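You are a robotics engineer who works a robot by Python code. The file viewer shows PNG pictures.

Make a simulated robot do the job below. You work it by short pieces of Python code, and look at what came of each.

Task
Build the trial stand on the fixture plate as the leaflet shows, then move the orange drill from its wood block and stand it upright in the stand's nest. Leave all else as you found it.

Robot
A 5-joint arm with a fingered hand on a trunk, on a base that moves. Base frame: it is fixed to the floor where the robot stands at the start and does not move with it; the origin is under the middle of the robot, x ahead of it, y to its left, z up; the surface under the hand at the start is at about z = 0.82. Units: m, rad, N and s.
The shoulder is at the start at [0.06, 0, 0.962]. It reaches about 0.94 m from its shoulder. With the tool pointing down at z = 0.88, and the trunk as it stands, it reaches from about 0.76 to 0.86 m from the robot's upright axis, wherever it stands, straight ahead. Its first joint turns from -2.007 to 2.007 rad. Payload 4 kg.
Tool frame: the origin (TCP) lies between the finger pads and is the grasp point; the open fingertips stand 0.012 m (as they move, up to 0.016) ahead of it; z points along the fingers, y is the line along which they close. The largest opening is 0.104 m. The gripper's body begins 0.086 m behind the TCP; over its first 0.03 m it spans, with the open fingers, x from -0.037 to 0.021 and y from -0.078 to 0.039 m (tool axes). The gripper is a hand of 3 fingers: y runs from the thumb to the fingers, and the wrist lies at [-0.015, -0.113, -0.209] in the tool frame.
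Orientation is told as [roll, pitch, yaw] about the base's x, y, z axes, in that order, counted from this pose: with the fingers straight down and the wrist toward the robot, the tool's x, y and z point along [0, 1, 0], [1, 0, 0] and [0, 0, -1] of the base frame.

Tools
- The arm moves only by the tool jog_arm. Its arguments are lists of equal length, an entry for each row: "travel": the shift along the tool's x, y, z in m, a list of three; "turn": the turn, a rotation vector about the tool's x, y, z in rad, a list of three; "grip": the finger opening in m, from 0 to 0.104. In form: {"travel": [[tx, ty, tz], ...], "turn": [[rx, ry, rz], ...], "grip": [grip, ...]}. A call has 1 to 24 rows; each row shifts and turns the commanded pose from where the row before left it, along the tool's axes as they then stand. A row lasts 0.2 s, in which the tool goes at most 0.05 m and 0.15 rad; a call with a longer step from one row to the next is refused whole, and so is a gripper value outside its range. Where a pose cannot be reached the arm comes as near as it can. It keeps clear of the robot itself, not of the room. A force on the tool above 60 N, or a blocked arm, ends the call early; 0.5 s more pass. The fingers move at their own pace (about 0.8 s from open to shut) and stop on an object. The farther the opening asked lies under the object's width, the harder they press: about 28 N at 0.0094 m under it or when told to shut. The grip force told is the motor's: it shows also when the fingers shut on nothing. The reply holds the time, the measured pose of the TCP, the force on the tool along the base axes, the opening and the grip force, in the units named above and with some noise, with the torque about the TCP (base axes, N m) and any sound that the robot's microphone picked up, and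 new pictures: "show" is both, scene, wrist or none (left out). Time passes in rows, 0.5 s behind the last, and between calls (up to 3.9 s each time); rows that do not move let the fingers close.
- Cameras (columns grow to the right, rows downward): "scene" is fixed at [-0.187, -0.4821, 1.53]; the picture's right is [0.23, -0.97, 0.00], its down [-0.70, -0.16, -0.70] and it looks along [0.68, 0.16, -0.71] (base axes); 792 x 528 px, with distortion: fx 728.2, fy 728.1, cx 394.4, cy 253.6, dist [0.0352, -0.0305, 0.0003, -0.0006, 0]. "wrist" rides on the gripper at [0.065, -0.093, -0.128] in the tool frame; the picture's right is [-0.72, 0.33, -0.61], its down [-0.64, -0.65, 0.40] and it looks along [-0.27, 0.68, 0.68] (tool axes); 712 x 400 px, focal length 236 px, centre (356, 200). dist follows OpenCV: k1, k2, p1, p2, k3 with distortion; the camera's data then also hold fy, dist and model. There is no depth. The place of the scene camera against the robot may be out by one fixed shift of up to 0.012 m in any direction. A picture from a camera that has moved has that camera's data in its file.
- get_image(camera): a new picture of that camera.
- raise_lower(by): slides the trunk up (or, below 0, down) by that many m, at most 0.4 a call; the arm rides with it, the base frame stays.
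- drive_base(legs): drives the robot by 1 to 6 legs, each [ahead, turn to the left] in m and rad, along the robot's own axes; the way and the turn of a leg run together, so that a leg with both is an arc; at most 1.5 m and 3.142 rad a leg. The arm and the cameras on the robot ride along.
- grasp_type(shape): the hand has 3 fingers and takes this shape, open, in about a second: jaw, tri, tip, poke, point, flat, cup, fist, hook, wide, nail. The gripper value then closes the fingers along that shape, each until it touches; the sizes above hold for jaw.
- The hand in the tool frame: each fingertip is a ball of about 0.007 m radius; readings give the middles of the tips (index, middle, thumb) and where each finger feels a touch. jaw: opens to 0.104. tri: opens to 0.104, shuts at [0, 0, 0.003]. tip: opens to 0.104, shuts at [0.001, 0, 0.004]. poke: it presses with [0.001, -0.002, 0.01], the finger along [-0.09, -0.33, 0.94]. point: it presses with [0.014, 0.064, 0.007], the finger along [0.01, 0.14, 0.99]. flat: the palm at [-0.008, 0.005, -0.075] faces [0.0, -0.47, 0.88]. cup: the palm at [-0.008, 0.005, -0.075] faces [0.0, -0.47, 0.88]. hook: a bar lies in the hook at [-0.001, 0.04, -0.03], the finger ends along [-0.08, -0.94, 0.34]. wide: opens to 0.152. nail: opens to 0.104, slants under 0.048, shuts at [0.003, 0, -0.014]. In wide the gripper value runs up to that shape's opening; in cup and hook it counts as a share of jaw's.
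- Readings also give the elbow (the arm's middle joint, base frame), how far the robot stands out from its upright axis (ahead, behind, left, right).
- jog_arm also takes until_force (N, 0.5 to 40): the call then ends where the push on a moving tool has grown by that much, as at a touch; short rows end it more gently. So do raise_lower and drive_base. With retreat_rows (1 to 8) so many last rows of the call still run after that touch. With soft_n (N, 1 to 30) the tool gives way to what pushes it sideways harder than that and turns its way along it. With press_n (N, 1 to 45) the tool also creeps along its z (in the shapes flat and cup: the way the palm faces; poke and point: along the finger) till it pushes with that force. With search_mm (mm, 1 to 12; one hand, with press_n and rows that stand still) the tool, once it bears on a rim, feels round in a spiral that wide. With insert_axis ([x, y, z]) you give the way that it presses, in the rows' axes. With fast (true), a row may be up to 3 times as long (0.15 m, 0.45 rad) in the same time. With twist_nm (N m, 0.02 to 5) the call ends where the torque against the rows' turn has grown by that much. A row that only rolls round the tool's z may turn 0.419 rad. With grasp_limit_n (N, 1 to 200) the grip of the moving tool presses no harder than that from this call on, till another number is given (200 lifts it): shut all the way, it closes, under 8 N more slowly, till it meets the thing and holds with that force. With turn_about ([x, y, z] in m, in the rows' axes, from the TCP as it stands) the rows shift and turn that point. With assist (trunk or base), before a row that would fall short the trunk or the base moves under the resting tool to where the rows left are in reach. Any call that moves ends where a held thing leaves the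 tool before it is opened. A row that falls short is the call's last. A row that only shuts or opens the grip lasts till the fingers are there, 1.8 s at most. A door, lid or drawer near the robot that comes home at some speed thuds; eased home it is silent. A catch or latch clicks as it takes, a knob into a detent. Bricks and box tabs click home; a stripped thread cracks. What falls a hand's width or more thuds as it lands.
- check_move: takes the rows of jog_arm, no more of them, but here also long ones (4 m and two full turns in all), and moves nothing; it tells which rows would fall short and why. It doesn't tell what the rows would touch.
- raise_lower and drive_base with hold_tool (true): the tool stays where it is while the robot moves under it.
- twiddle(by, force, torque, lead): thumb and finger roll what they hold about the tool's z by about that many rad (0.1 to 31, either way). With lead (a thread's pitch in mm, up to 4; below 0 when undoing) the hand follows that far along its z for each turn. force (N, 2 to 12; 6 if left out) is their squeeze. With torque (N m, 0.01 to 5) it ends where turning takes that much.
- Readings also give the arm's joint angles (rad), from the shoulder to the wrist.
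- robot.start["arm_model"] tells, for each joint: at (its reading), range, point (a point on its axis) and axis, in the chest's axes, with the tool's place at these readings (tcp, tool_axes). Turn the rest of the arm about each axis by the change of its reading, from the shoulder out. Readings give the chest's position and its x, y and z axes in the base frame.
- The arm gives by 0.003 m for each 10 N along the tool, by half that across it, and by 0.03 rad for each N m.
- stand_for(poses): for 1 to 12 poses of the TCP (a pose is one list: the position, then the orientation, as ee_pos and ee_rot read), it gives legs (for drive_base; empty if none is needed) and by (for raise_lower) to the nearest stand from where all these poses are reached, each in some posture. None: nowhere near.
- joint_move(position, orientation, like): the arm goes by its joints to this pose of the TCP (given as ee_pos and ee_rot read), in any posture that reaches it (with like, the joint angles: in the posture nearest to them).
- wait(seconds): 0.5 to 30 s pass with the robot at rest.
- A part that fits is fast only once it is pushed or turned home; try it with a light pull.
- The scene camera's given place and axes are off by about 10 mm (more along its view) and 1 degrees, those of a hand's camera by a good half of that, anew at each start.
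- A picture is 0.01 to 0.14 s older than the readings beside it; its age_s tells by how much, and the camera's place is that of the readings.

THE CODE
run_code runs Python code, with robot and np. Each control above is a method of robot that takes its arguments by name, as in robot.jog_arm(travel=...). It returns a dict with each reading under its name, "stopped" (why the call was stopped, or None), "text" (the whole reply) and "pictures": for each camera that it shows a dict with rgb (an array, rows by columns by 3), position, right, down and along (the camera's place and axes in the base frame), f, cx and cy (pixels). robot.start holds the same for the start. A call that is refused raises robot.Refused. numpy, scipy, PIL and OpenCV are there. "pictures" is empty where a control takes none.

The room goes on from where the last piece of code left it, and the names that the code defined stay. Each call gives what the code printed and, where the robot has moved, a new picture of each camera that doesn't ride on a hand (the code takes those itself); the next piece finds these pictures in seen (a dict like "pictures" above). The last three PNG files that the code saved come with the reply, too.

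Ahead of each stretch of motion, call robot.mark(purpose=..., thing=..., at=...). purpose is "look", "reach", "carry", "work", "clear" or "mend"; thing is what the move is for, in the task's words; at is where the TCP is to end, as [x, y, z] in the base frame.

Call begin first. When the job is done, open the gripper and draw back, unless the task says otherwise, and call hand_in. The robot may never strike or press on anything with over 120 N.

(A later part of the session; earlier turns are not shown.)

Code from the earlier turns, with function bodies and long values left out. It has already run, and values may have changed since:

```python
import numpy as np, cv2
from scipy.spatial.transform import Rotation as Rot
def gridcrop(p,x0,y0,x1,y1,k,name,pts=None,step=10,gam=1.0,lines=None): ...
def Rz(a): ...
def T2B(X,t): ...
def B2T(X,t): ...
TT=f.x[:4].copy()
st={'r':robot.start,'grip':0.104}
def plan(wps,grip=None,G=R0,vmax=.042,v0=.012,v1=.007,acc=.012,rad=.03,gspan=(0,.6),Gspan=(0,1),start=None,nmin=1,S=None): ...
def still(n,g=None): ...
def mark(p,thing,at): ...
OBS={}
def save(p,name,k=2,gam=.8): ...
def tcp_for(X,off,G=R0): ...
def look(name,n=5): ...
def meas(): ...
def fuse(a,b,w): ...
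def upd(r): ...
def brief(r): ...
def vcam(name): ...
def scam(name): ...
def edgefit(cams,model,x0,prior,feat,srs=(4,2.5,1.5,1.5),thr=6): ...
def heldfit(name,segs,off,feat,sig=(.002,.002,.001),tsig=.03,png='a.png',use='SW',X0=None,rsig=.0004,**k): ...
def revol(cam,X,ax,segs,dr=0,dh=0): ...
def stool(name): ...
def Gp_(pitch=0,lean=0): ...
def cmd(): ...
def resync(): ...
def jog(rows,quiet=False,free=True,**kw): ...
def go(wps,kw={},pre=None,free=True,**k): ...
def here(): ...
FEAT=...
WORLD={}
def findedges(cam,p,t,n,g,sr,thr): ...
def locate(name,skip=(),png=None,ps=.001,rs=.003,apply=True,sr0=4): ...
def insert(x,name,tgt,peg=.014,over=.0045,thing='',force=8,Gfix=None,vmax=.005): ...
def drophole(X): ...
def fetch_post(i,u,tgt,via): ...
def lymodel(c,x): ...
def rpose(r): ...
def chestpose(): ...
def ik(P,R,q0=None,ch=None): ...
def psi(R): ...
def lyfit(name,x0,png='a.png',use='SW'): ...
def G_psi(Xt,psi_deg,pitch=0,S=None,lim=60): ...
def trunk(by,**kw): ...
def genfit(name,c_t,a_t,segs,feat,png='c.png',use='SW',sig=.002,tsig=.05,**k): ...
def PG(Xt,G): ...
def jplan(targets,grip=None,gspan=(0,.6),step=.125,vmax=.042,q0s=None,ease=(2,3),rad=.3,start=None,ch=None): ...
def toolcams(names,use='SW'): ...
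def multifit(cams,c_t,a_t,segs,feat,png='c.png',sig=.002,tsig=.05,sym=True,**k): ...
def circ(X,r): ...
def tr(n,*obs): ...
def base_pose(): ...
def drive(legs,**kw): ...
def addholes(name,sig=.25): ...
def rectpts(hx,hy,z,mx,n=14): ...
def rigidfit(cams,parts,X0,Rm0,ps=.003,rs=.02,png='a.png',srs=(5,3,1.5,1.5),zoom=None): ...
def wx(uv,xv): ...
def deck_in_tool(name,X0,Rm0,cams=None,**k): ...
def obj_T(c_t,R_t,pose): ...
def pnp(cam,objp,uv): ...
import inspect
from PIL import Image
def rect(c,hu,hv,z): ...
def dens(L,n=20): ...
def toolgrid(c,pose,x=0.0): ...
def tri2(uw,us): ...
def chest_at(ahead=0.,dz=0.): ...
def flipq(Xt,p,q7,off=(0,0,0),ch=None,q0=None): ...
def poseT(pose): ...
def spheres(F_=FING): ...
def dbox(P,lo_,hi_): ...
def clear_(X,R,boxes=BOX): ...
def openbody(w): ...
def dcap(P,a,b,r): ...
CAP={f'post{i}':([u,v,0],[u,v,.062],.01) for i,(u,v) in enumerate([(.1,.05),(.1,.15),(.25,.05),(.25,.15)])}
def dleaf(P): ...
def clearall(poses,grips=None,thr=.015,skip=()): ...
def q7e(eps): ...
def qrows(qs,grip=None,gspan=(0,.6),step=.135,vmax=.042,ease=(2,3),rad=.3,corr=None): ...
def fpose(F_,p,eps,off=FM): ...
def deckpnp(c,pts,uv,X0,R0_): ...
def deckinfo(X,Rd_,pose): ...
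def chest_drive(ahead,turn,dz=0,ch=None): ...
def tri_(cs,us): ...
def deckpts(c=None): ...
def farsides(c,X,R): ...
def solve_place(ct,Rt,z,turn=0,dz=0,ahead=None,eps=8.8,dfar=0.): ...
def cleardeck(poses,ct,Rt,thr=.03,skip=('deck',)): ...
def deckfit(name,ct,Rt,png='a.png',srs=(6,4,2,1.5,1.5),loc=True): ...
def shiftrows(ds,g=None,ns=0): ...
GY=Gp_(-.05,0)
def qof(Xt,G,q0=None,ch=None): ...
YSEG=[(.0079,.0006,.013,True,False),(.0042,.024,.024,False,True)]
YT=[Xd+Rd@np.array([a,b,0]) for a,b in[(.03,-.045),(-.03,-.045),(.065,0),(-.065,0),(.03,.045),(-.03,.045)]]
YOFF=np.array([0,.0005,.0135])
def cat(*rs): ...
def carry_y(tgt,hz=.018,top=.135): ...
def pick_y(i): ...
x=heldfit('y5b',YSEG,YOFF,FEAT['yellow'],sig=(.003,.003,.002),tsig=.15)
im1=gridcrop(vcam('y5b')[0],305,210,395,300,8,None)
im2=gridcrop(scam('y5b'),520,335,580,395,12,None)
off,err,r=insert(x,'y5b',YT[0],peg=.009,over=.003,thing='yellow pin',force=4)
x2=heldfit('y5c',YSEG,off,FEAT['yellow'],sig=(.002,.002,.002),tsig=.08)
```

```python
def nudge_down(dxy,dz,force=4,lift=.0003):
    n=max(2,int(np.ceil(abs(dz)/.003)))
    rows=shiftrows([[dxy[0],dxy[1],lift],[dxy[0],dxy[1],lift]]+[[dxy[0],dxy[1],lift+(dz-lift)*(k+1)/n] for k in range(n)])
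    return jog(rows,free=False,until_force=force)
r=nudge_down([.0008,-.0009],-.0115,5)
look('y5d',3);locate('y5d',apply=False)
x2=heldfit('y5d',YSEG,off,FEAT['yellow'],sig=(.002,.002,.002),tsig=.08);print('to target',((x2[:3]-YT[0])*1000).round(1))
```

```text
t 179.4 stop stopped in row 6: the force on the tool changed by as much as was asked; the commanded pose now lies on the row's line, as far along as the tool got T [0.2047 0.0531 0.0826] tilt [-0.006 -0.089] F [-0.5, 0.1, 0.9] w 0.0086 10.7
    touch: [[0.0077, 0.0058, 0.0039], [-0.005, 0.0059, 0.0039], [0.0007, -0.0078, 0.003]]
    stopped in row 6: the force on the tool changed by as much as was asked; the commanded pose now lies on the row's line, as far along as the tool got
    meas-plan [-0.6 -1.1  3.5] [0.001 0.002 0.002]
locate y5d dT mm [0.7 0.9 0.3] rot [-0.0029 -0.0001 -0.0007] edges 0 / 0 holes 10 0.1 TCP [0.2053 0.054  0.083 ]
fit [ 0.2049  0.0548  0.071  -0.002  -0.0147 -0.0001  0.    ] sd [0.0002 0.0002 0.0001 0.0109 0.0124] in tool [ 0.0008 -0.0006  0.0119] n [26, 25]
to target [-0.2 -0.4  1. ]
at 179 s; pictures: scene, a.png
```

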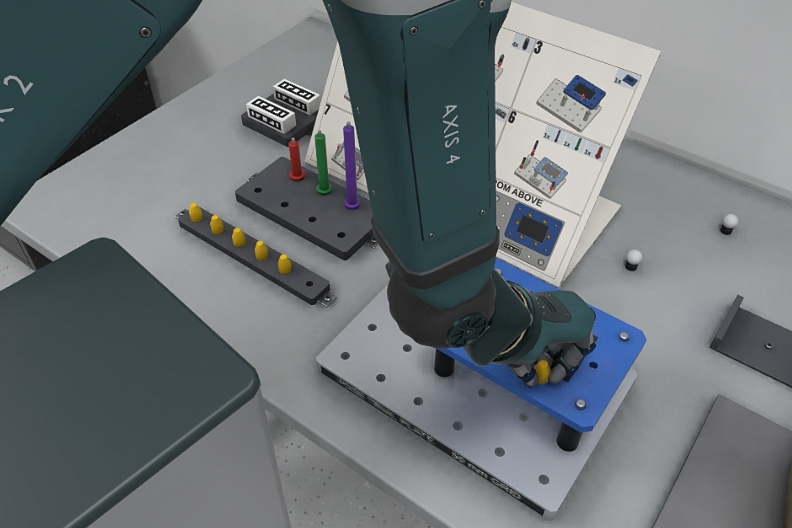

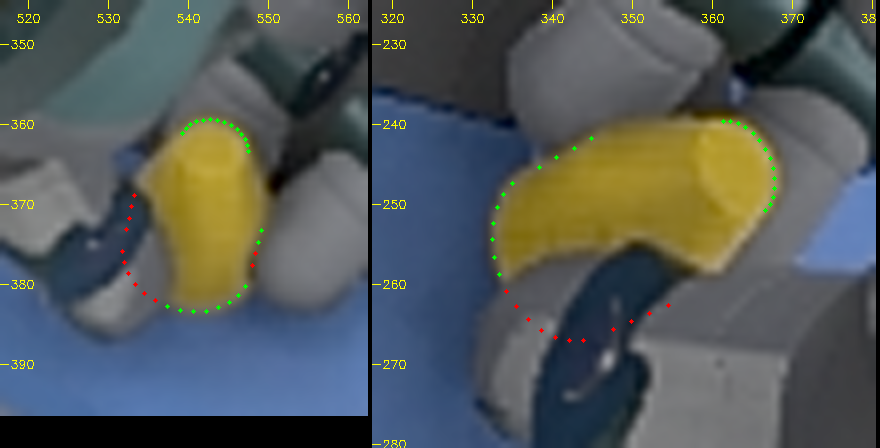

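```python
GY=Gp_(-.07,0);YOFF=np.array([0,.0003,.0138]);YH=np.array([.0006,-.0007,.0125])
placed=[]
def release_to(X,off,G,thing,hz=.016,up=.03,top=.125,grip=.03,frm='yellow pin',wps=None):
    g=tcp_for(X,off,G);a=here();mark('clear',frm,a+[0,0,up])
    r=jog(still(1,.028),quiet=True,free=False);st['cmd']=fuse((cmd()[0],cmd()[1]),meas(),.3)
    mark('reach',thing,g);a=here()
    wps=[a+[0,0,max(up,top-a[2])+.005],[.03,(a[1]+g[1])/2,top],g+[.01,0,.055],g+[0,0,hz]] if wps is None else wps+[g+[0,0,hz]]
    return go(wps,G=G,grip=grip,rad=.03,v0=.012,v1=.006)
def note_placed(k):
    WORLD[f'yp{k}']=(YT[k].copy(),YSEG,'yellow');drophole(YT[k]);CAP[f'yp{k}']=(YT[k],YT[k]+[0,0,.018],.007)
def place_y(name,tgt,segs=None,off=None,feat='yellow',peg=.0085,thing='yellow pin',over=.003,tol=.002):
    segs=YSEG if segs is None else segs;off=YH if off is None else off
    look(name,3);locate(name)
    x=heldfit(name,segs,off,FEAT[feat],sig=(.002,.002,.002),tsig=.05);tip=x[:3]-np.array([x[3],x[4],1])*peg*.6
    d=tgt-tip;print('corr mm',(d[:2]*1000).round(1),'height',round(x[2]-tgt[2],4));assert np.linalg.norm(d[:2])<.005
    P,R=vcam(name)[1];off=R.T@(T2B(x[:3],TT)-P);mark('work',thing,B2T(P,TT)+[d[0],d[1],tgt[2]-x[2]])
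    h=x[2]-tgt[2];zs=[-(h-peg-.0015)*.4,-(h-peg-.0015)*.9];n=int(np.ceil((peg+over)/.004));zs+=list(np.linspace(zs[-1],-h-over,n+1)[1:])
    r=jog(shiftrows([[d[0],d[1],z] for z in zs]),free=False,until_force=5)
    for k in range(3):
        nm=name+'i'+str(k);look(nm,3);locate(nm,apply=False);x=heldfit(nm,segs,off,FEAT[feat],sig=(.002,.002,.002),tsig=.05);e=x[:3]-tgt;print('to target',(e*1000).round(1))
        if e[2]<tol: return True
        tip=x[:3]-np.array([x[3],x[4],1])*peg;d=(tgt-tip)[:2]
        if k==2 or np.linalg.norm(d)>.003: return False
        r=nudge_down(d if e[2]>peg-.003 else d*.5,-e[2]-over,5 if e[2]>peg-.003 else 7)
def cycle_y(i,k):
    r=release_to(WORLD[f'y{i}'][0],YOFF,GY,'yellow pin');note_placed(k-1)
    look(f'y{i}a',3);locate(f'y{i}a')
    c=scam(f'y{i}a');xx,data,sd=edgefit([c],lambda c,x:revol(c,[YT[k-1][0]+x[0],YT[k-1][1]+x[1],.07+x[2]],[0,0,1],YSEG),np.zeros(3),lambda x:x/np.array([.0003,.0003,.003]),FEAT['yellow']);print('placed pin offset mm',(xx*1000).round(1),int(data[0][0].sum()))
    pick_y(i);carry_y(YT[k],hz=.014,top=.125)
    return place_y(f'y{i}b',YT[k])
def carry_y(tgt,hz=.014,top=.125):
    g=here();h=tcp_for(tgt+[0,0,hz],YH,GY);mark('carry','yellow pin',h)
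    wps=[g+[0,0,.045],[min(.03,h[0]-.09),g[1]*.4+h[1]*.6,top-.005],[h[0]-.012,h[1],top+.003],h+[0,0,.008],h]
    return go(wps,G=GY,rad=.025,v0=.008,v1=.004)
print(cycle_y(4,1))
```

```text
t 184.0 stop None T [-0.148   0.0644  0.0157] tilt [-0.003 -0.069] F [-0.1, -0.3, -0.4] w 0.0272 0.0
    meas-plan [ 1.9  0.5 -2.9] [-0.005  0.002  0.004]
locate y4a dT mm [ 0.7  0.5 -0.6] rot [-0.0015 -0.0003  0.0008] edges 354 / 384 holes 6 0.3 TCP [-0.1473  0.0649  0.0151]
placed pin offset mm [0.2 0.2 1.1] 36
t 186.3 stop None T [-0.15    0.0635  0.0024] tilt [-0.002 -0.068] F [-1.3, 0.6, 0.0] w 0.0103 9.8
    touch: [[0.0044, 0.0091, 0.0041], [-0.0058, 0.0077, 0.0028], [0.0005, -0.0051, 0.0027]]
    meas-plan [-0.6 -0.7  0.4] [-0.002  0.003  0.006]
[[0.0093, 0.0118, 0.0033], [-0.0088, 0.0117, 0.0027], [-0.0007, -0.0096, 0.0019]]
t 189.7 stop None T [0.1442 0.054  0.0971] tilt [ 0.001 -0.072] F [-0.4, -0.1, -0.3] w 0.0084 9.7
    touch: [[0.0052, 0.0091, 0.0039], [-0.0064, 0.0079, 0.0029], [-0.001, -0.0055, 0.0031]]
    meas-plan [-1.6 -1.2  0.7] [-0.001 -0.003  0.001]
locate y4b dT mm [ 0.6 -0.   0.6] rot [ 0.0003 -0.0007  0.0001] edges 0 / 0 holes 13 0.06 TCP [0.1448 0.054  0.0977]
fit [ 0.146   0.0562  0.0843  0.0253  0.0229 -0.0001 -0.    ] sd [0.0002 0.0003 0.0001 0.0097 0.0139] in tool [-0.0004  0.0015  0.0136] n [27, 24]
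corr mm [-0.8 -0.7] height 0.0143
t 191.5 stop stopped in row 5: the force on the tool changed by as much as was asked; the commanded pose now lies on the row's line, as far along as the tool got T [0.1431 0.0526 0.0833] tilt [ 0.001 -0.073] F [0.2, 0.7, 0.8] w 0.0093 8.7
    touch: [[0.0046, 0.0095, 0.0028], [-0.0061, 0.0076, 0.003], [-0.0014, -0.005, 0.0035]]
    heard: snap
    stopped in row 5: the force on the tool changed by as much as was asked; the commanded pose now lies on the row's line, as far along as the tool got
    meas-plan [-0.9 -0.7  2.8] [-0.    -0.001  0.   ]
locate y4bi0 dT mm [ 0.8  0.4 -0.1] rot [-0.0006 -0.0001 -0.001 ] edges 0 / 0 holes 13 0.07 TCP [0.1439 0.053  0.0832]
fit [ 0.1451  0.055   0.0698  0.0136  0.0092 -0.0001 -0.    ] sd [0.0001 0.0002 0.0001 0.009  0.0119] in tool [-0.0004  0.0013  0.0135] n [27, 25]
to target [ 0.  -0.4 -0.2]
True
at 192 s; pictures: scene, a.png
```

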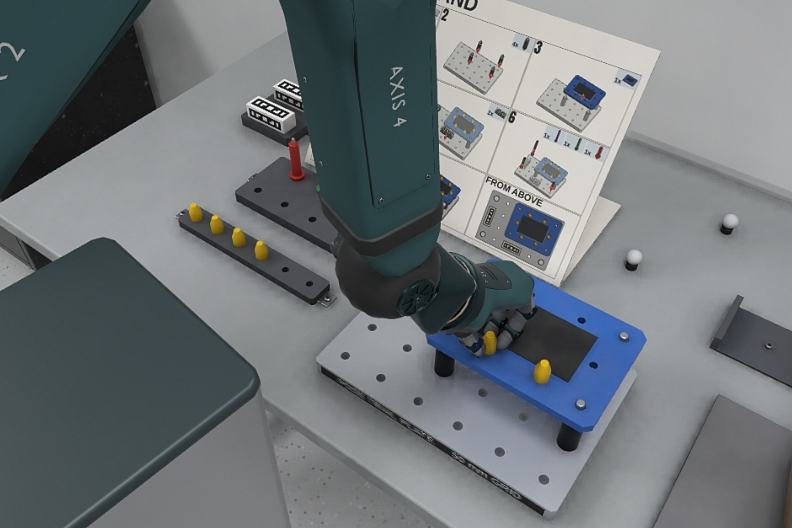

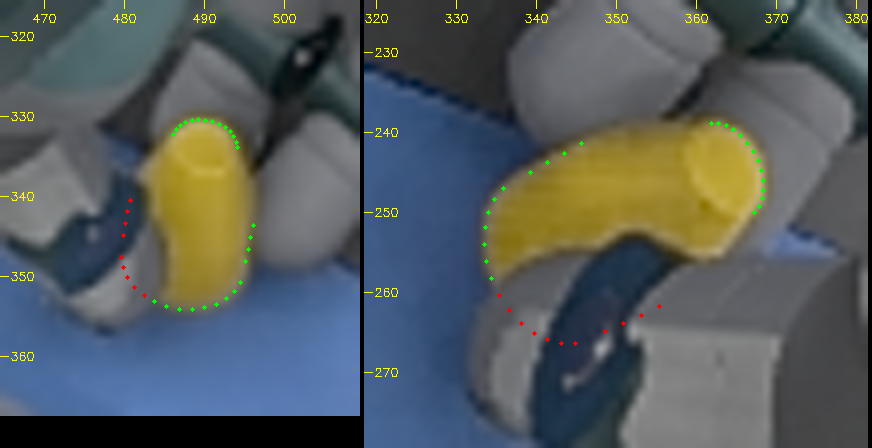

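```python
for nm,o in OBS.items():
    t=o['r']['text']
    if 'heard' in t or 'stopped' in t: print(nm,[l for l in t.split('\n') if l.startswith(('heard','stopped','wrist_force','mean'))])
c=scam('y4bi0')
for k in(0,):
    xx,data,sd=edgefit([c,vcam('y4bi0')[0]],lambda c,x:revol(c,[YT[k][0]+x[0],YT[k][1]+x[1],.07+x[2]],[0,0,1],YSEG),np.zeros(3),lambda x:x/np.array([.0003,.0003,.003]),FEAT['yellow']);print((xx*1000).round(1))
save(vcam('y4bi0')[0],'a.png')
gridcrop(vcam('y5a')[0],380,20,620,260,5,'b.png')
```

```text
p3d ['wrist_force: [1.0, 0.4, 2.6]', "stopped in row 7: the force on the tool changed by as much as was asked; the commanded pose now lies on the row's line, as far along as the tool got"]
q1c ['wrist_force: [-0.2, 0.8, 0.2]', 'stopped in row 4: the held thing left the tool; the commanded pose is now the measured one']
l0 ['wrist_force: [-0.2, 0.8, 0.2]', 'stopped in row 4: the held thing left the tool; the commanded pose is now the measured one']
k12 ['wrist_force: [0.1, 0.7, 1.6]', "stopped in row 6: the force on the tool changed by as much as was asked; the commanded pose now lies on the row's line, as far along as the tool got"]
k14 ['wrist_force: [0.3, -0.1, 2.8]', "stopped in row 5: the force on the tool changed by as much as was asked; the commanded pose now lies on the row's line, as far along as the tool got"]
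d8 ['wrist_force: [0.7, 0.2, 1.2]', 'stopped in row 3: the held thing left the tool; the commanded pose is now the measured one']
m0 ['wrist_force: [0.7, 0.2, 1.2]', 'stopped in row 3: the held thing left the tool; the commanded pose is now the measured one']
m3 ['wrist_force: [0.5, -0.7, 1.9]', "stopped in row 7: the force on the tool changed by as much as was asked; the commanded pose now lies on the row's line, as far along as the tool got"]
n2 ['wrist_force: [-1.3, 0.9, 2.0]', "stopped in row 6: the force on the tool changed by as much as was asked; the commanded pose now lies on the row's line, as far along as the tool got"]
y5c ['wrist_force: [0.6, -0.4, 1.0]', "stopped in row 5: the force on the tool changed by as much as was asked; the commanded pose now lies on the row's line, as far along as the tool got"]
y5d ['wrist_force: [-0.5, 0.1, 0.9]', "stopped in row 6: the force on the tool changed by as much as was asked; the commanded pose now lies on the row's line, as far along as the tool got"]
y4bi0 ['wrist_force: [0.2, 0.7, 0.8]', 'heard: snap', "stopped in row 5: the force on the tool changed by as much as was asked; the commanded pose now lies on the row's line, as far along as the tool got"]
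[ 0.   1.  -0.1]
at 192 s; pictures: a.png, b.png
```

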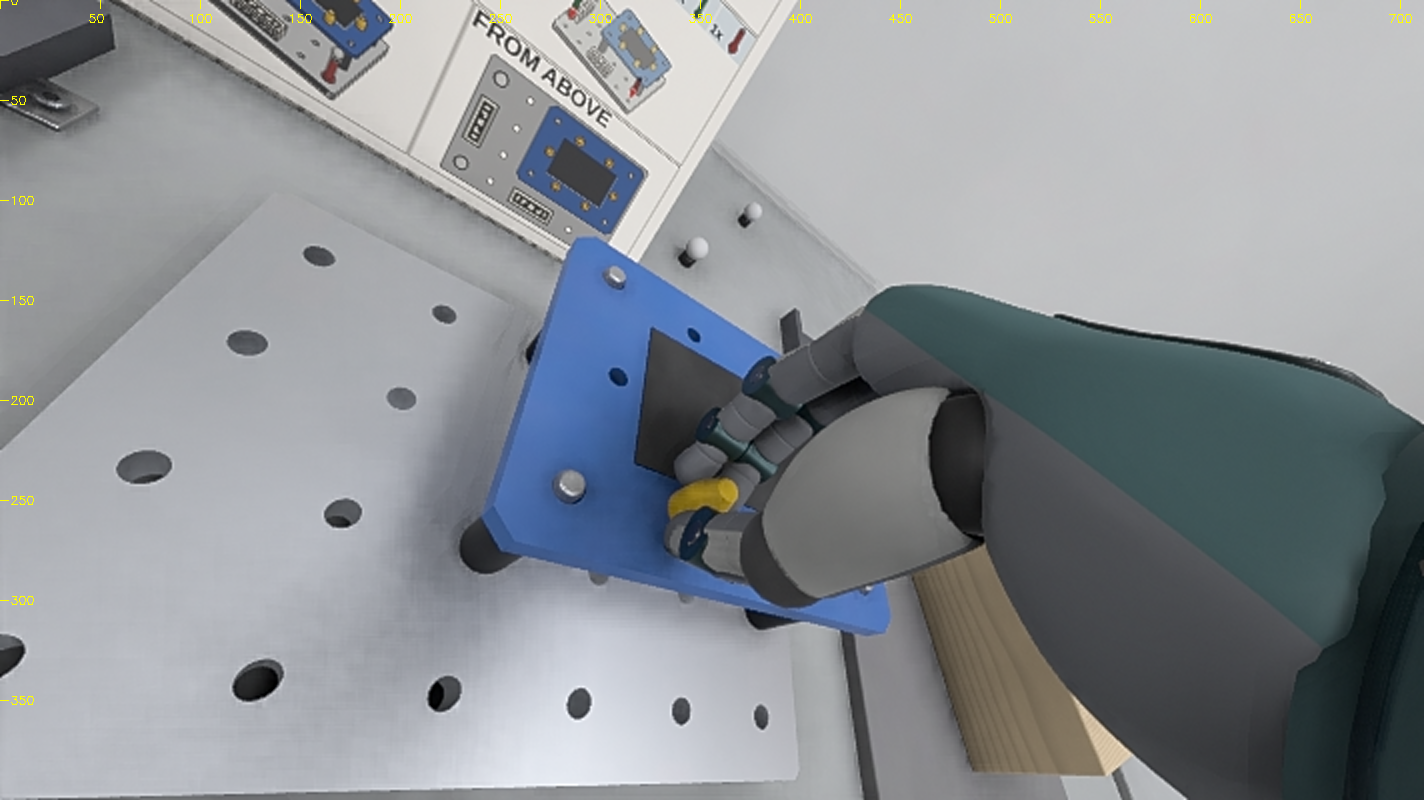

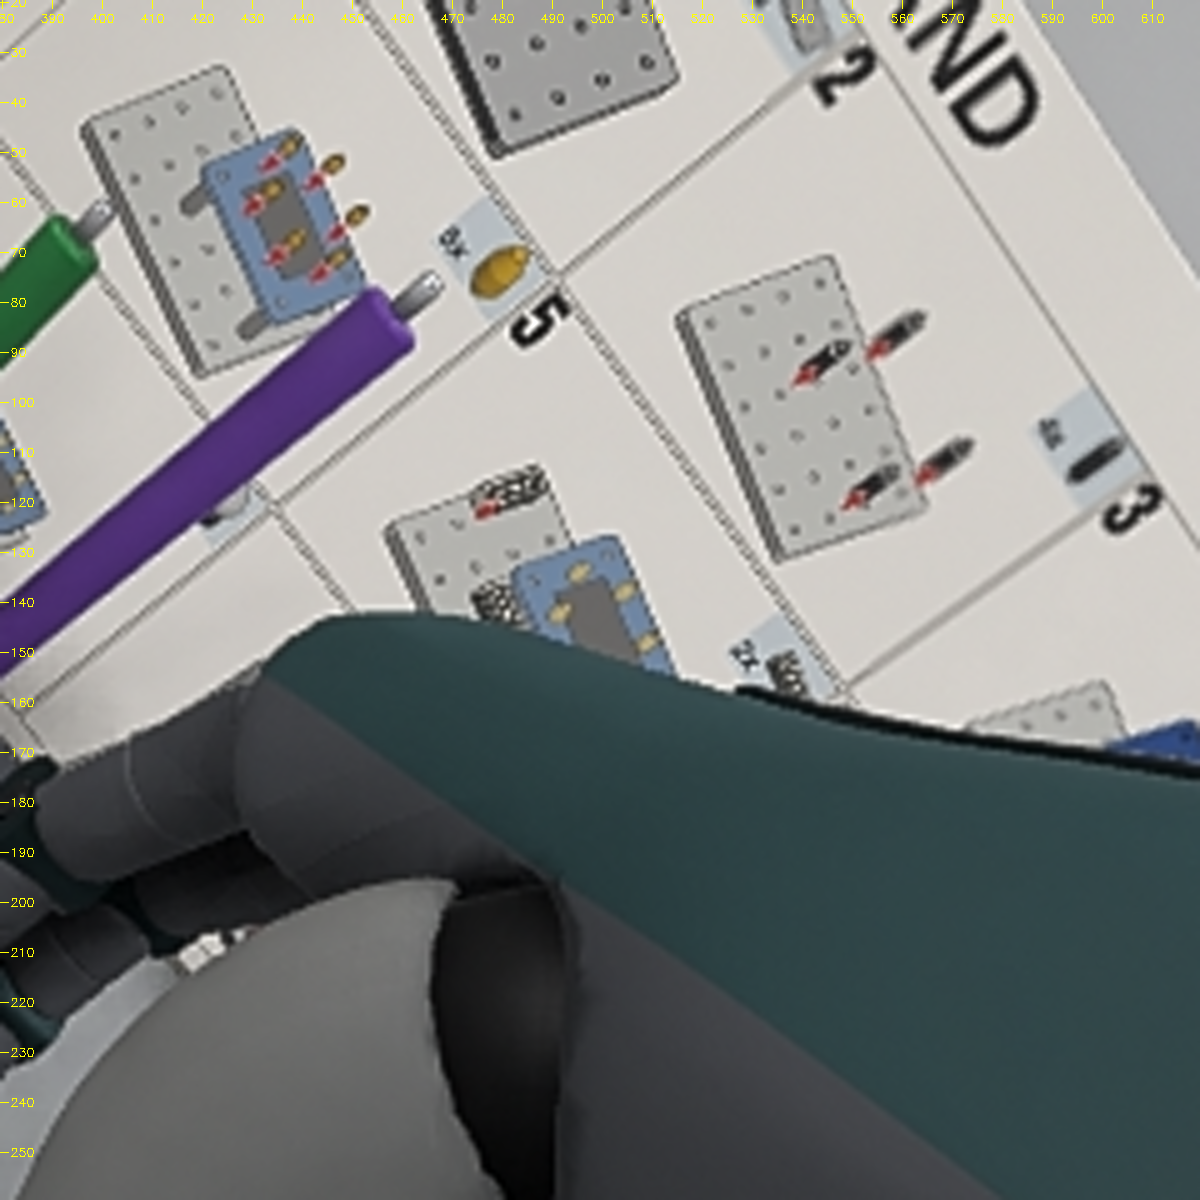

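```python
a=here();mark('clear','yellow pin',a+[0,0,.028])
r=jog(still(1,.028),quiet=True,free=False);st['cmd']=fuse(cmd(),meas(),.3);note_placed(1)
g=tcp_for(YT[0]+[0,0,.001],YOFF+[0,0,.0005],GY);mark('mend','yellow pin',g);a=here()
r=go([a+[0,0,.03],[g[0],g[1],a[2]+.03],g],G=GY,grip=.028,rad=.012,v0=.01,v1=.004,vmax=.02)
look('yr0',3);locate('yr0',skip=('yp0',));print('err',((g-here())*1000).round(1))
d=g-here()
r=jog(cat(shiftrows([d]) if np.linalg.norm(d)>.0012 else still(0),still(1,.004)),grasp_limit_n=12);print(r['fingertips'])
look('yr1',3);locate('yr1',skip=('yp0',),apply=False);x=heldfit('yr1',YSEG,YOFF,FEAT['yellow'],sig=(.002,.002,.002),tsig=.05);print('to target',((x[:3]-YT[0])*1000).round(1))
r=jog(shiftrows([[0,0,-.002],[0,0,-.004],[0,0,-.006],[0,0,-.0075]]),free=False,until_force=12)
look('yr2',3);locate('yr2',skip=('yp0',),apply=False);x=heldfit('yr2',YSEG,YOFF,FEAT['yellow'],sig=(.002,.002,.002),tsig=.05);print('to target',((x[:3]-YT[0])*1000).round(1))
```

```text
t 194.7 stop None T [0.2051 0.0538 0.0857] tilt [ 0.002 -0.067] F [-0.8, -0.7, -0.8] w 0.0292 0.1
    meas-plan [ 0.9 -0.3  0.6] [ 0.005  0.    -0.004]
locate yr0 dT mm [-0.1  0.3  0.4] rot [-0.0001  0.0008 -0.0011] edges 36 / 36 holes 10 0.1 TCP [0.205  0.0541 0.0861]
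err [-0.5 -0.  -0.8]
t 196.3 stop None T [0.2053 0.0537 0.0857] tilt [ 0.002 -0.066] F [-0.3, -0.7, -0.3] w 0.0093 12.1
    mean force: [0.02, -0.55, -0.02]
    touch: [[0.006, 0.0063, 0.0036], [-0.0039, 0.006, 0.0061], [0.0007, -0.0071, 0.0032]]
    meas-plan [ 0.5 -0.6 -0.5] [ 0.003  0.    -0.001]
[[0.009, 0.0106, 0.003], [-0.0091, 0.0093, 0.0033], [0.0002, -0.0129, 0.0017]]
locate yr1 dT mm [-0.1  0.3  0.2] rot [-0.0009  0.0007 -0.0004] edges 36 / 36 holes 10 0.09 TCP [0.2052 0.054  0.0859]
fit [ 0.2046  0.0549  0.0715 -0.0046 -0.0029 -0.0001 -0.    ] sd [0.0002 0.0002 0.0001 0.0101 0.0121] in tool [ 0.0009 -0.0004  0.0145] n [26, 26]
to target [-0.5 -0.3  1.5]
t 198.0 stop stopped in row 4: the force on the tool changed by as much as was asked; the commanded pose now lies on the row's line, as far along as the tool got T [0.2053 0.0538 0.0836] tilt [ 0.003 -0.065] F [-1.5, -0.8, 3.6] w 0.0094 11.9
    touch: [[0.0061, 0.0059, 0.0025], [-0.0051, 0.0062, 0.0049], [0.0006, -0.0067, 0.0027]]
    heard: snap
    stopped in row 4: the force on the tool changed by as much as was asked; the commanded pose now lies on the row's line, as far along as the tool got
    meas-plan [0.1 0.  5.3] [ 0.002 -0.    -0.002]
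locate yr2 dT mm [ 0.5  0.8 -0.1] rot [-0.0015 -0.0003  0.0011] edges 36 / 36 holes 9 0.12 TCP [0.2058 0.0547 0.0835]
fit [ 0.2048  0.0551  0.0697  0.0197  0.0118 -0.0002  0.    ] sd [0.0002 0.0002 0.0001 0.0101 0.0115] in tool [ 0.0011 -0.001   0.0138] n [26, 26]
to target [-0.3 -0.1 -0.3]
at 198 s; pictures: scene, a.png
```

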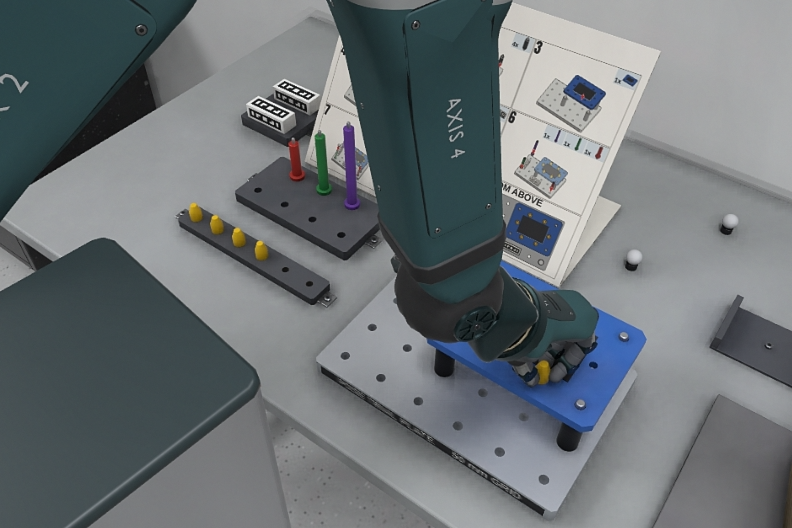

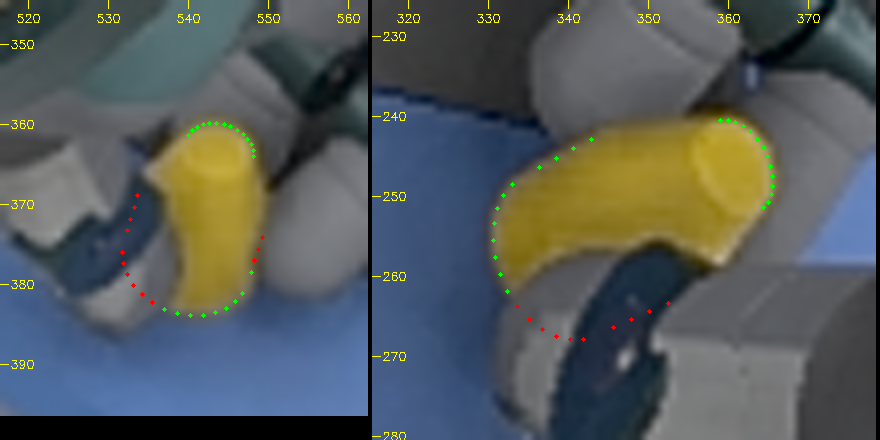

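```python
YOFF=np.array([0,.0003,.0142]);YH=np.array([.0004,0,.0136])
def place_y(name,tgt,segs=None,off=None,feat='yellow',peg=.0085,thing='yellow pin',over=.005,tol=.0006,force=9):
    segs=YSEG if segs is None else segs;off=YH if off is None else off
    look(name,3);locate(name)
    x=heldfit(name,segs,off,FEAT[feat],sig=(.002,.002,.002),tsig=.05);tip=x[:3]-np.array([x[3],x[4],1])*peg*.6
    d=tgt-tip;print('corr mm',(d[:2]*1000).round(1),'height',round(x[2]-tgt[2],4));assert np.linalg.norm(d[:2])<.005
    P,R=vcam(name)[1];off=R.T@(T2B(x[:3],TT)-P);mark('work',thing,B2T(P,TT)+[d[0],d[1],tgt[2]-x[2]])
    h=x[2]-tgt[2];zs=[-(h-peg-.0015)*.4,-(h-peg-.0015)*.9];n=int(np.ceil((peg+over)/.004));zs+=list(np.linspace(zs[-1],-h-over,n+1)[1:])
    r=jog(shiftrows([[d[0],d[1],z] for z in zs]),free=False,until_force=force)
    for k in range(3):
        nm=name+'i'+str(k);look(nm,3);locate(nm,apply=False);x=heldfit(nm,segs,off,FEAT[feat],sig=(.002,.002,.002),tsig=.05);e=x[:3]-tgt;print('to target',(e*1000).round(1))
        if e[2]<tol and 'snap' in r['text']: return True
        tip=x[:3]-np.array([x[3],x[4],1])*peg;d=(tgt-tip)[:2]
        if k==2 or np.linalg.norm(d)>.003 or e[2]<tol: return False
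        r=nudge_down(d if e[2]>peg-.003 else d*.3,-e[2]-over,force+2*(e[2]<peg-.003))
def cycle_y(i,k):
    r=release_to(WORLD[f'y{i}'][0],YOFF,GY,'yellow pin',hz=.018)
    look(f'y{i}a',3);locate(f'y{i}a')
    pick_y(i);carry_y(YT[k],hz=.014,top=.127)
    ok=place_y(f'y{i}b',YT[k])
    if ok: note_placed(k)
    return ok
ok=cycle_y(3,2);print(ok)
if ok: print(cycle_y(2,3))
```

```text
t 202.6 stop None T [-0.1888  0.065   0.0178] tilt [-0.001 -0.069] F [-0.5, 0.2, -0.1] w 0.0291 0.0
    meas-plan [ 0.9  1.2 -3.2] [-0.002  0.002  0.002]
locate y3a dT mm [0.3 0.3 0.1] rot [ 0.0005 -0.0023  0.0006] edges 192 / 211 holes 3 0.31 TCP [-0.1885  0.0653  0.0179]
t 204.9 stop None T [-0.189   0.064   0.0019] tilt [ 0.    -0.068] F [0.8, 0.0, 0.8] w 0.0095 7.2
    touch: [[0.0053, 0.0076, 0.0034], [-0.006, 0.0052, 0.0037], [0.001, -0.0069, 0.0028]]
    meas-plan [ 0.7  0.  -0.9] [0.    0.003 0.002]
[[0.0095, 0.0115, 0.0039], [-0.0087, 0.0104, 0.0037], [0.0008, -0.0123, 0.003]]
t 208.6 stop None T [0.2384 0.0959 0.1002] tilt [ 0.    -0.069] F [-0.2, -0.6, -0.3] w 0.0098 6.7
    touch: [[0.0051, 0.008, 0.0027], [-0.0062, 0.0061, 0.0034], [0.0006, -0.0067, 0.0025]]
    meas-plan [-1.6 -3.1  2.7] [0.001 0.    0.001]
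locate y3b dT mm [0.7 0.5 0.7] rot [ 0.0007  0.0014 -0.0009] edges 72 / 72 holes 1 0.1 TCP [0.2391 0.0964 0.1009]
fit [ 0.2393  0.0972  0.0883  0.0091  0.0117 -0.     -0.    ] sd [0.0002 0.0003 0.0001 0.0111 0.0132] in tool [ 0.0002 -0.      0.0126] n [26, 24]
corr mm [0.9 2.9] height 0.0183
t 210.5 stop stopped in row 6: the force on the tool changed by as much as was asked; the commanded pose now lies on the row's line, as far along as the tool got T [0.2394 0.0988 0.0819] tilt [ 0.001 -0.067] F [-1.6, 0.6, 1.2] w 0.0093 9.2
    touch: [[0.0055, 0.0076, 0.0023], [-0.0064, 0.0066, 0.004], [0.0012, -0.0085, 0.0056]]
    heard: snap
    stopped in row 6: the force on the tool changed by as much as was asked; the commanded pose now lies on the row's line, as far along as the tool got
    meas-plan [-0.7 -0.6  4.3] [0.001 0.    0.001]
locate y3bi0 dT mm [0.4 0.1 0.6] rot [-0.0003  0.0025 -0.0036] edges 72 / 72 holes 2 0.17 TCP [0.2398 0.0989 0.0824]
fit [ 0.24    0.1001  0.0698  0.0151  0.014  -0.0001 -0.    ] sd [0.0002 0.0002 0.0001 0.0101 0.0126] in tool [0.0004 0.0004 0.0127] n [26, 25]
to target [-0.2  0.  -0.2]
True
t 215.7 stop None T [-0.2293  0.0659  0.0167] tilt [ 0.001 -0.062] F [0.0, -0.4, -0.5] w 0.03 0.1
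    meas-plan [ 0.2  1.9 -3.9] [ 0.001  0.009 -0.003]
locate y2a dT mm [ 0.9 -0.   0.3] rot [-0.0012 -0.0017 -0.0003] edges 102 / 108 holes 1 0.34 TCP [-0.2283  0.0659  0.017 ]
t 218.4 stop None T [-0.2291  0.0648  0.0011] tilt [ 0.002 -0.07 ] F [0.4, 0.1, 0.3] w 0.0101 9.8
    touch: [[0.0051, 0.0059, 0.0048], [-0.0048, 0.0025, 0.0029], [0.0015, -0.0095, 0.0022]]
    meas-plan [ 0.4  0.9 -1.6] [ 0.002  0.001 -0.003]
[[0.0094, 0.0098, 0.0035], [-0.0087, 0.0076, 0.0034], [0.0007, -0.0149, 0.002]]
t 221.6 stop None T [0.1085 0.0987 0.1013] tilt [ 0.001 -0.076] F [-0.4, -0.4, -0.5] w 0.0079 10.4
    touch: [[0.0046, 0.0057, 0.0036], [-0.0046, 0.0017, 0.0039], [0.0024, -0.0085, 0.0031]]
    meas-plan [-1.8 -0.8  3.7] [-0.003 -0.006  0.003]
locate y2b dT mm [ 0.2  0.7 -0.1] rot [-0.0003 -0.0015  0.0018] edges 89 / 120 holes 6 0.14 TCP [0.1087 0.0993 0.1011]
fit [ 0.1062  0.0973  0.0882  0.0055  0.0153  0.0001 -0.    ] sd [0.0002 0.0004 0.0002 0.0121 0.0194] in tool [ 0.0019 -0.0036  0.0127] n [26, 26]
corr mm [4.  3.3] height 0.0182
Traceback (most recent call last):
  File "code126", line 24, in <module>
    if ok: print(cycle_y(2,3))
                 ~~~~~~~^^^^^
  File "code126", line 20, in cycle_y
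    ok=place_y(f'y{i}b',YT[k])
  File "code126", line 6, in place_y
    d=tgt-tip;print('corr mm',(d[:2]*1000).round(1),'height',round(x[2]-tgt[2],4));assert np.linalg.norm(d[:2])<.005
                                                                                          ^^^^^^^^^^^^^^^^^^^^^^^^^^
AssertionError
at 222 s; pictures: scene, a.png
```

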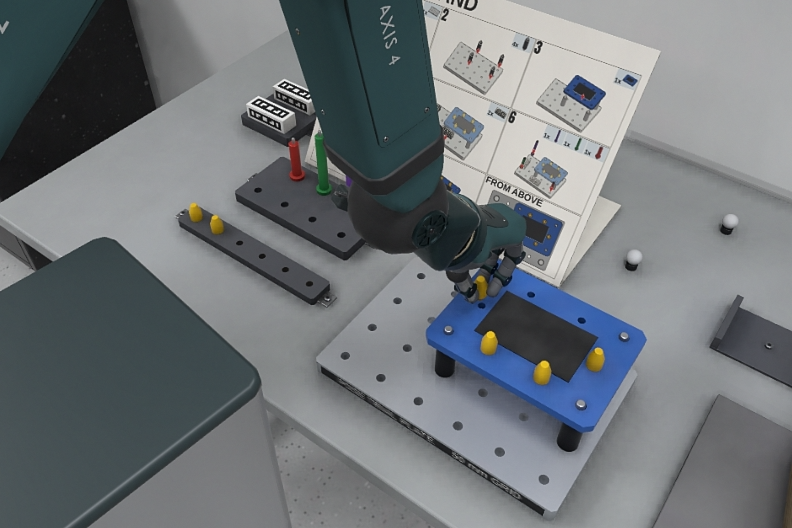

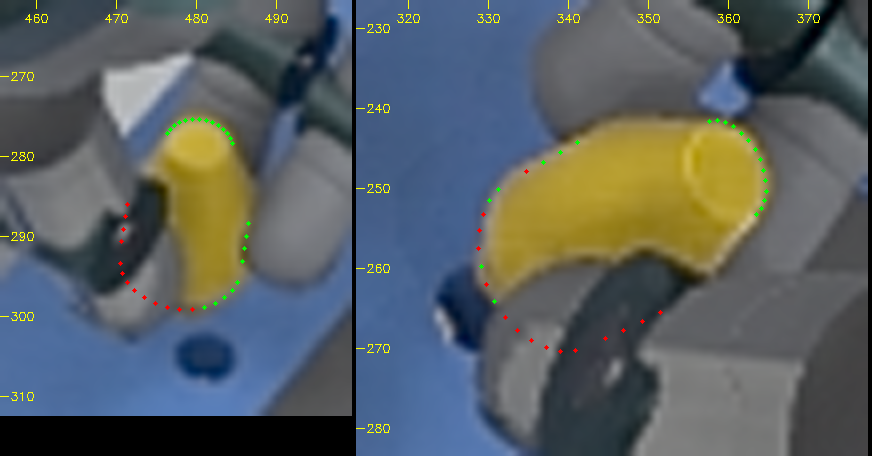

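```python
def jog(rows,quiet=False,free=True,**kw):
    n=len(rows['grip']); P,R=cmd();Ps=P.copy()
    for t,u in zip(rows['travel'],rows['turn']): P=P+R@np.array(t); R=R@Rot.from_rotvec(u).as_matrix()
    heard=[]
    for i in range(0,n,24):
        r=upd(robot.jog_arm(**{k:v[i:i+24] for k,v in rows.items()},**kw)); st['grip']=rows['grip'][min(n,i+24)-1]
        if i+24<n and 'heard' in r['text']: print([l for l in r['text'].split('\n') if 'heard' in l])
        if r['stopped']: break
    m=meas();F=np.linalg.norm(r['wrist_force'])
    if r['stopped'] or any(k in kw for k in('press_n','soft_n','assist')):
        resync()
        if not r['stopped'] and 'soft_n' not in kw: st['cmd']=(st['cmd'][0],fuse((P,R),m,.7)[1])
    elif free and (F<2.5 or st.get('load')):
        ev=m[0]-P;e=np.linalg.norm(ev);w=.55 if e<.0015 else .25 if e<.004 else 0
        Rn=fuse((P,R),m,.65 if e<.004 else .2)[1];D=P-Ps
        if np.linalg.norm(D)>.15 and e<.008:
            om=np.cross(D,ev)/(D@D);d_=D/np.linalg.norm(D);om=.75*om+.35*d_*(d_@Rot.from_matrix(m[1]@R.T).as_rotvec());Rn=Rot.from_rotvec(om).as_matrix()@R
        st['cmd']=(fuse((P,R),m,w)[0],Rn); st['est']=(fuse(st['cmd'],m,.6)[0],fuse((P,R),m,.15)[1])
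    else: st['cmd']=(P,R)
    if not quiet:
        brief(r); print('    meas-plan',((m[0]-P)@Rz(TT[3])*1000).round(1),(Rot.from_matrix(m[1]@R.T).as_rotvec()).round(3))
    return r
_src=inspect.getsource(place_y).replace("<.005\n","<.007\n").replace("look(name,3);locate(name)","look(name,3);Rc_=cmd()[1];locate(name);st['cmd']=(cmd()[0],Rc_)");exec(_src)
ok=place_y('y2c',YT[3],off=np.array([.0019,-.0036,.0127]));print(ok)
if ok: note_placed(3)
```

```text
locate y2c dT mm [ 0. -0.  0.] rot [-0.     -0.0008  0.0006] edges 98 / 120 holes 6 0.16 TCP [0.1087 0.0993 0.1012]
fit [0.1062 0.0971 0.0882 0.0047 0.0196 0.0001 0.    ] sd [0.0002 0.0005 0.0002 0.0129 0.0215] in tool [ 0.0018 -0.0038  0.0127] n [26, 26]
corr mm [4.  3.5] height 0.0182
t 223.2 stop stopped in row 5: the force on the tool changed by as much as was asked; the commanded pose now lies on the row's line, as far along as the tool got T [0.1131 0.1028 0.0894] tilt [ 0.002 -0.076] F [-0.5, 0.1, 0.0] w 0.0078 10.3
    touch: [[0.0054, 0.0063, 0.0042], [-0.0047, 0.002, 0.0026], [0.0001, -0.0084, 0.0024]]
    stopped in row 5: the force on the tool changed by as much as was asked; the commanded pose now lies on the row's line, as far along as the tool got
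    meas-plan [ 0.4 -0.  11.4] [ 0.001  0.    -0.002]
locate y2ci0 dT mm [ 0.7  0.2 -0.4] rot [ 0.      0.0004 -0.001 ] edges 94 / 108 holes 6 0.12 TCP [0.1138 0.103  0.0889]
fit [ 0.1113  0.1014  0.0789 -0.0017 -0.0106 -0.0001 -0.    ] sd [0.0002 0.0003 0.0002 0.0112 0.017 ] in tool [ 0.002  -0.0029  0.0099] n [24, 26]
to target [1.1 0.9 8.9]
t 224.9 stop stopped in row 6: the force on the tool changed by as much as was asked; the commanded pose now lies on the row's line, as far along as the tool got T [0.1137 0.1008 0.0877] tilt [ 0.003 -0.078] F [-0.8, -0.7, 1.0] w 0.007 9.6
    touch: [[0.0056, 0.0047, 0.004], [-0.0052, 0.0012, 0.0032], [0.001, -0.0086, 0.0022]]
    stopped in row 6: the force on the tool changed by as much as was asked; the commanded pose now lies on the row's line, as far along as the tool got
    meas-plan [ 1.7 -0.9 12.2] [ 0.    -0.003 -0.002]
locate y2ci1 dT mm [-1.1  0.6 -0.1] rot [0.0004 0.0009 0.0002] edges 95 / 111 holes 6 0.09 TCP [0.1126 0.1014 0.0877]
fit [ 0.1093  0.1002  0.0783  0.0353 -0.0642 -0.0001 -0.    ] sd [0.0002 0.0003 0.0002 0.0117 0.0177] in tool [ 0.0028 -0.0027  0.0092] n [23, 25]
to target [-0.9 -0.3  8.3]
t 226.8 stop stopped in row 7: the force on the tool changed by as much as was asked; the commanded pose now lies on the row's line, as far along as the tool got T [0.1138 0.1004 0.0819] tilt [ 0.002 -0.075] F [-0.2, -0.5, 1.3] w 0.0093 8.8
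    touch: [[0.0057, 0.0052, 0.0042], [-0.0047, 0.0009, 0.003], [0.0016, -0.0108, 0.0039]]
    stopped in row 7: the force on the tool changed by as much as was asked; the commanded pose now lies on the row's line, as far along as the tool got
    meas-plan [-1.1 -0.1  7.4] [0.    0.003 0.003]
locate y2ci2 dT mm [-0.4  0.3  0.5] rot [ 0.0001 -0.0013 -0.0016] edges 107 / 108 holes 6 0.06 TCP [0.1134 0.1007 0.0824]
fit [ 0.11    0.0997  0.0735  0.0309 -0.0734 -0.0002  0.    ] sd [0.0002 0.0002 0.0001 0.0099 0.0113] in tool [ 0.003  -0.0026  0.0087] n [25, 27]
to target [-0.2 -0.8  3.5]
False
at 227 s; pictures: scene, a.png
```

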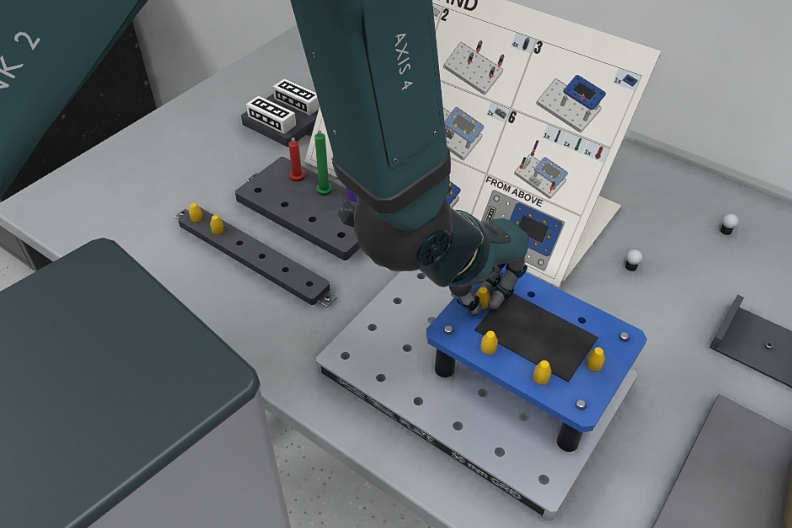

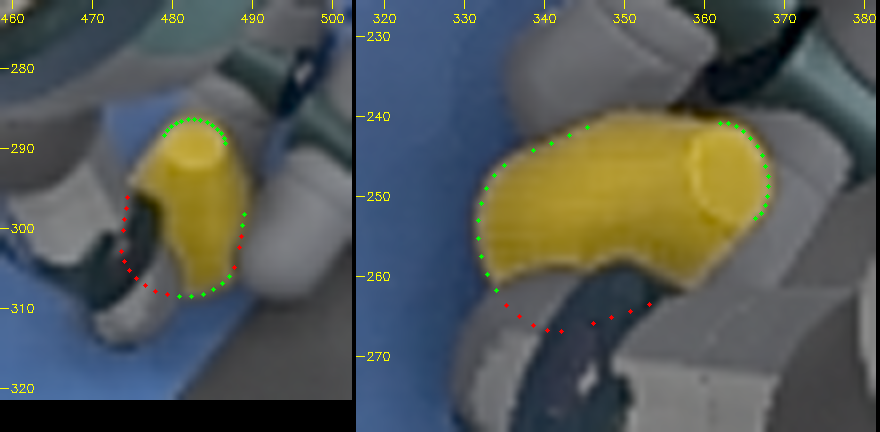

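```python
st['est']=vcam('y2ci2')[1];st['cmd']=(st['est'][0]-[0,0,.0004],cmd()[1])
g=tcp_for(YT[3]+[0,0,.0015],YOFF,GY);mark('mend','yellow pin',g);d=g-here();print(d)
rows=shiftrows([[0,0,.0005],d*[.5,.5,.6],d],g=.024)
r=jog(cat(still(1,.024),rows,still(1,.004)),grasp_limit_n=12);print(r['fingertips'])
look('yr3',3);locate('yr3',apply=False);x=heldfit('yr3',YSEG,YOFF,FEAT['yellow'],sig=(.002,.002,.002),tsig=.05);print('to target',((x[:3]-YT[3])*1000).round(1))
r=jog(shiftrows([[0,0,-.002],[0,0,-.004],[0,0,-.006],[0,0,-.0075]]),free=False,until_force=9)
look('yr4',3);locate('yr4',apply=False);x=heldfit('yr4',YSEG,YOFF,FEAT['yellow'],sig=(.002,.002,.002),tsig=.05);print('to target',((x[:3]-YT[3])*1000).round(1))
```

```text
[-0.0035 -0.0015  0.0037]
t 229.8 stop None T [0.1105 0.0992 0.0853] tilt [ 0.002 -0.076] F [0.0, 0.2, -1.3] w 0.0114 8.7
    touch: [[0.0053, 0.0065, 0.0028], [-0.0071, 0.0054, 0.0029], [0.0001, -0.0066, 0.0028]]
    meas-plan [ 1.  -0.1 -0.5] [-0.    -0.001  0.001]
[[0.008, 0.0112, 0.003], [-0.0093, 0.0109, 0.0026], [-0.0001, -0.0125, 0.0019]]
locate yr3 dT mm [-0.9  0.8  0.5] rot [-0.0002 -0.0005 -0.0005] edges 107 / 109 holes 6 0.05 TCP [0.1097 0.0999 0.0858]
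fit [ 0.11    0.1004  0.0719  0.0054  0.0072 -0.0002  0.    ] sd [0.0001 0.0002 0.0001 0.0096 0.0124] in tool [-0.0002 -0.0005  0.0139] n [27, 25]
to target [-0.2 -0.1  1.9]
t 231.5 stop stopped in row 4: the force on the tool changed by as much as was asked; the commanded pose now lies on the row's line, as far along as the tool got T [0.1097 0.0997 0.0825] tilt [ 0.002 -0.077] F [0.5, 1.5, 1.8] w 0.0105 11.9
    touch: [[0.005, 0.0063, 0.0031], [-0.0058, 0.0068, 0.0036], [0.0007, -0.0066, 0.003]]
    heard: snap
    stopped in row 4: the force on the tool changed by as much as was asked; the commanded pose now lies on the row's line, as far along as the tool got
    meas-plan [-0.6  0.5  4.6] [-0.001 -0.001  0.   ]
locate yr4 dT mm [-0.  -0.   0.2] rot [-0.0004  0.0005 -0.001 ] edges 102 / 108 holes 6 0.06 TCP [0.1096 0.0996 0.0827]
fit [ 0.1103  0.1002  0.0697  0.0157  0.0158 -0.0001  0.    ] sd [0.0001 0.0002 0.0001 0.0093 0.0125] in tool [-0.0005 -0.0003  0.0131] n [27, 25]
to target [ 0.1 -0.3 -0.3]
at 231 s; pictures: scene, a.png
```

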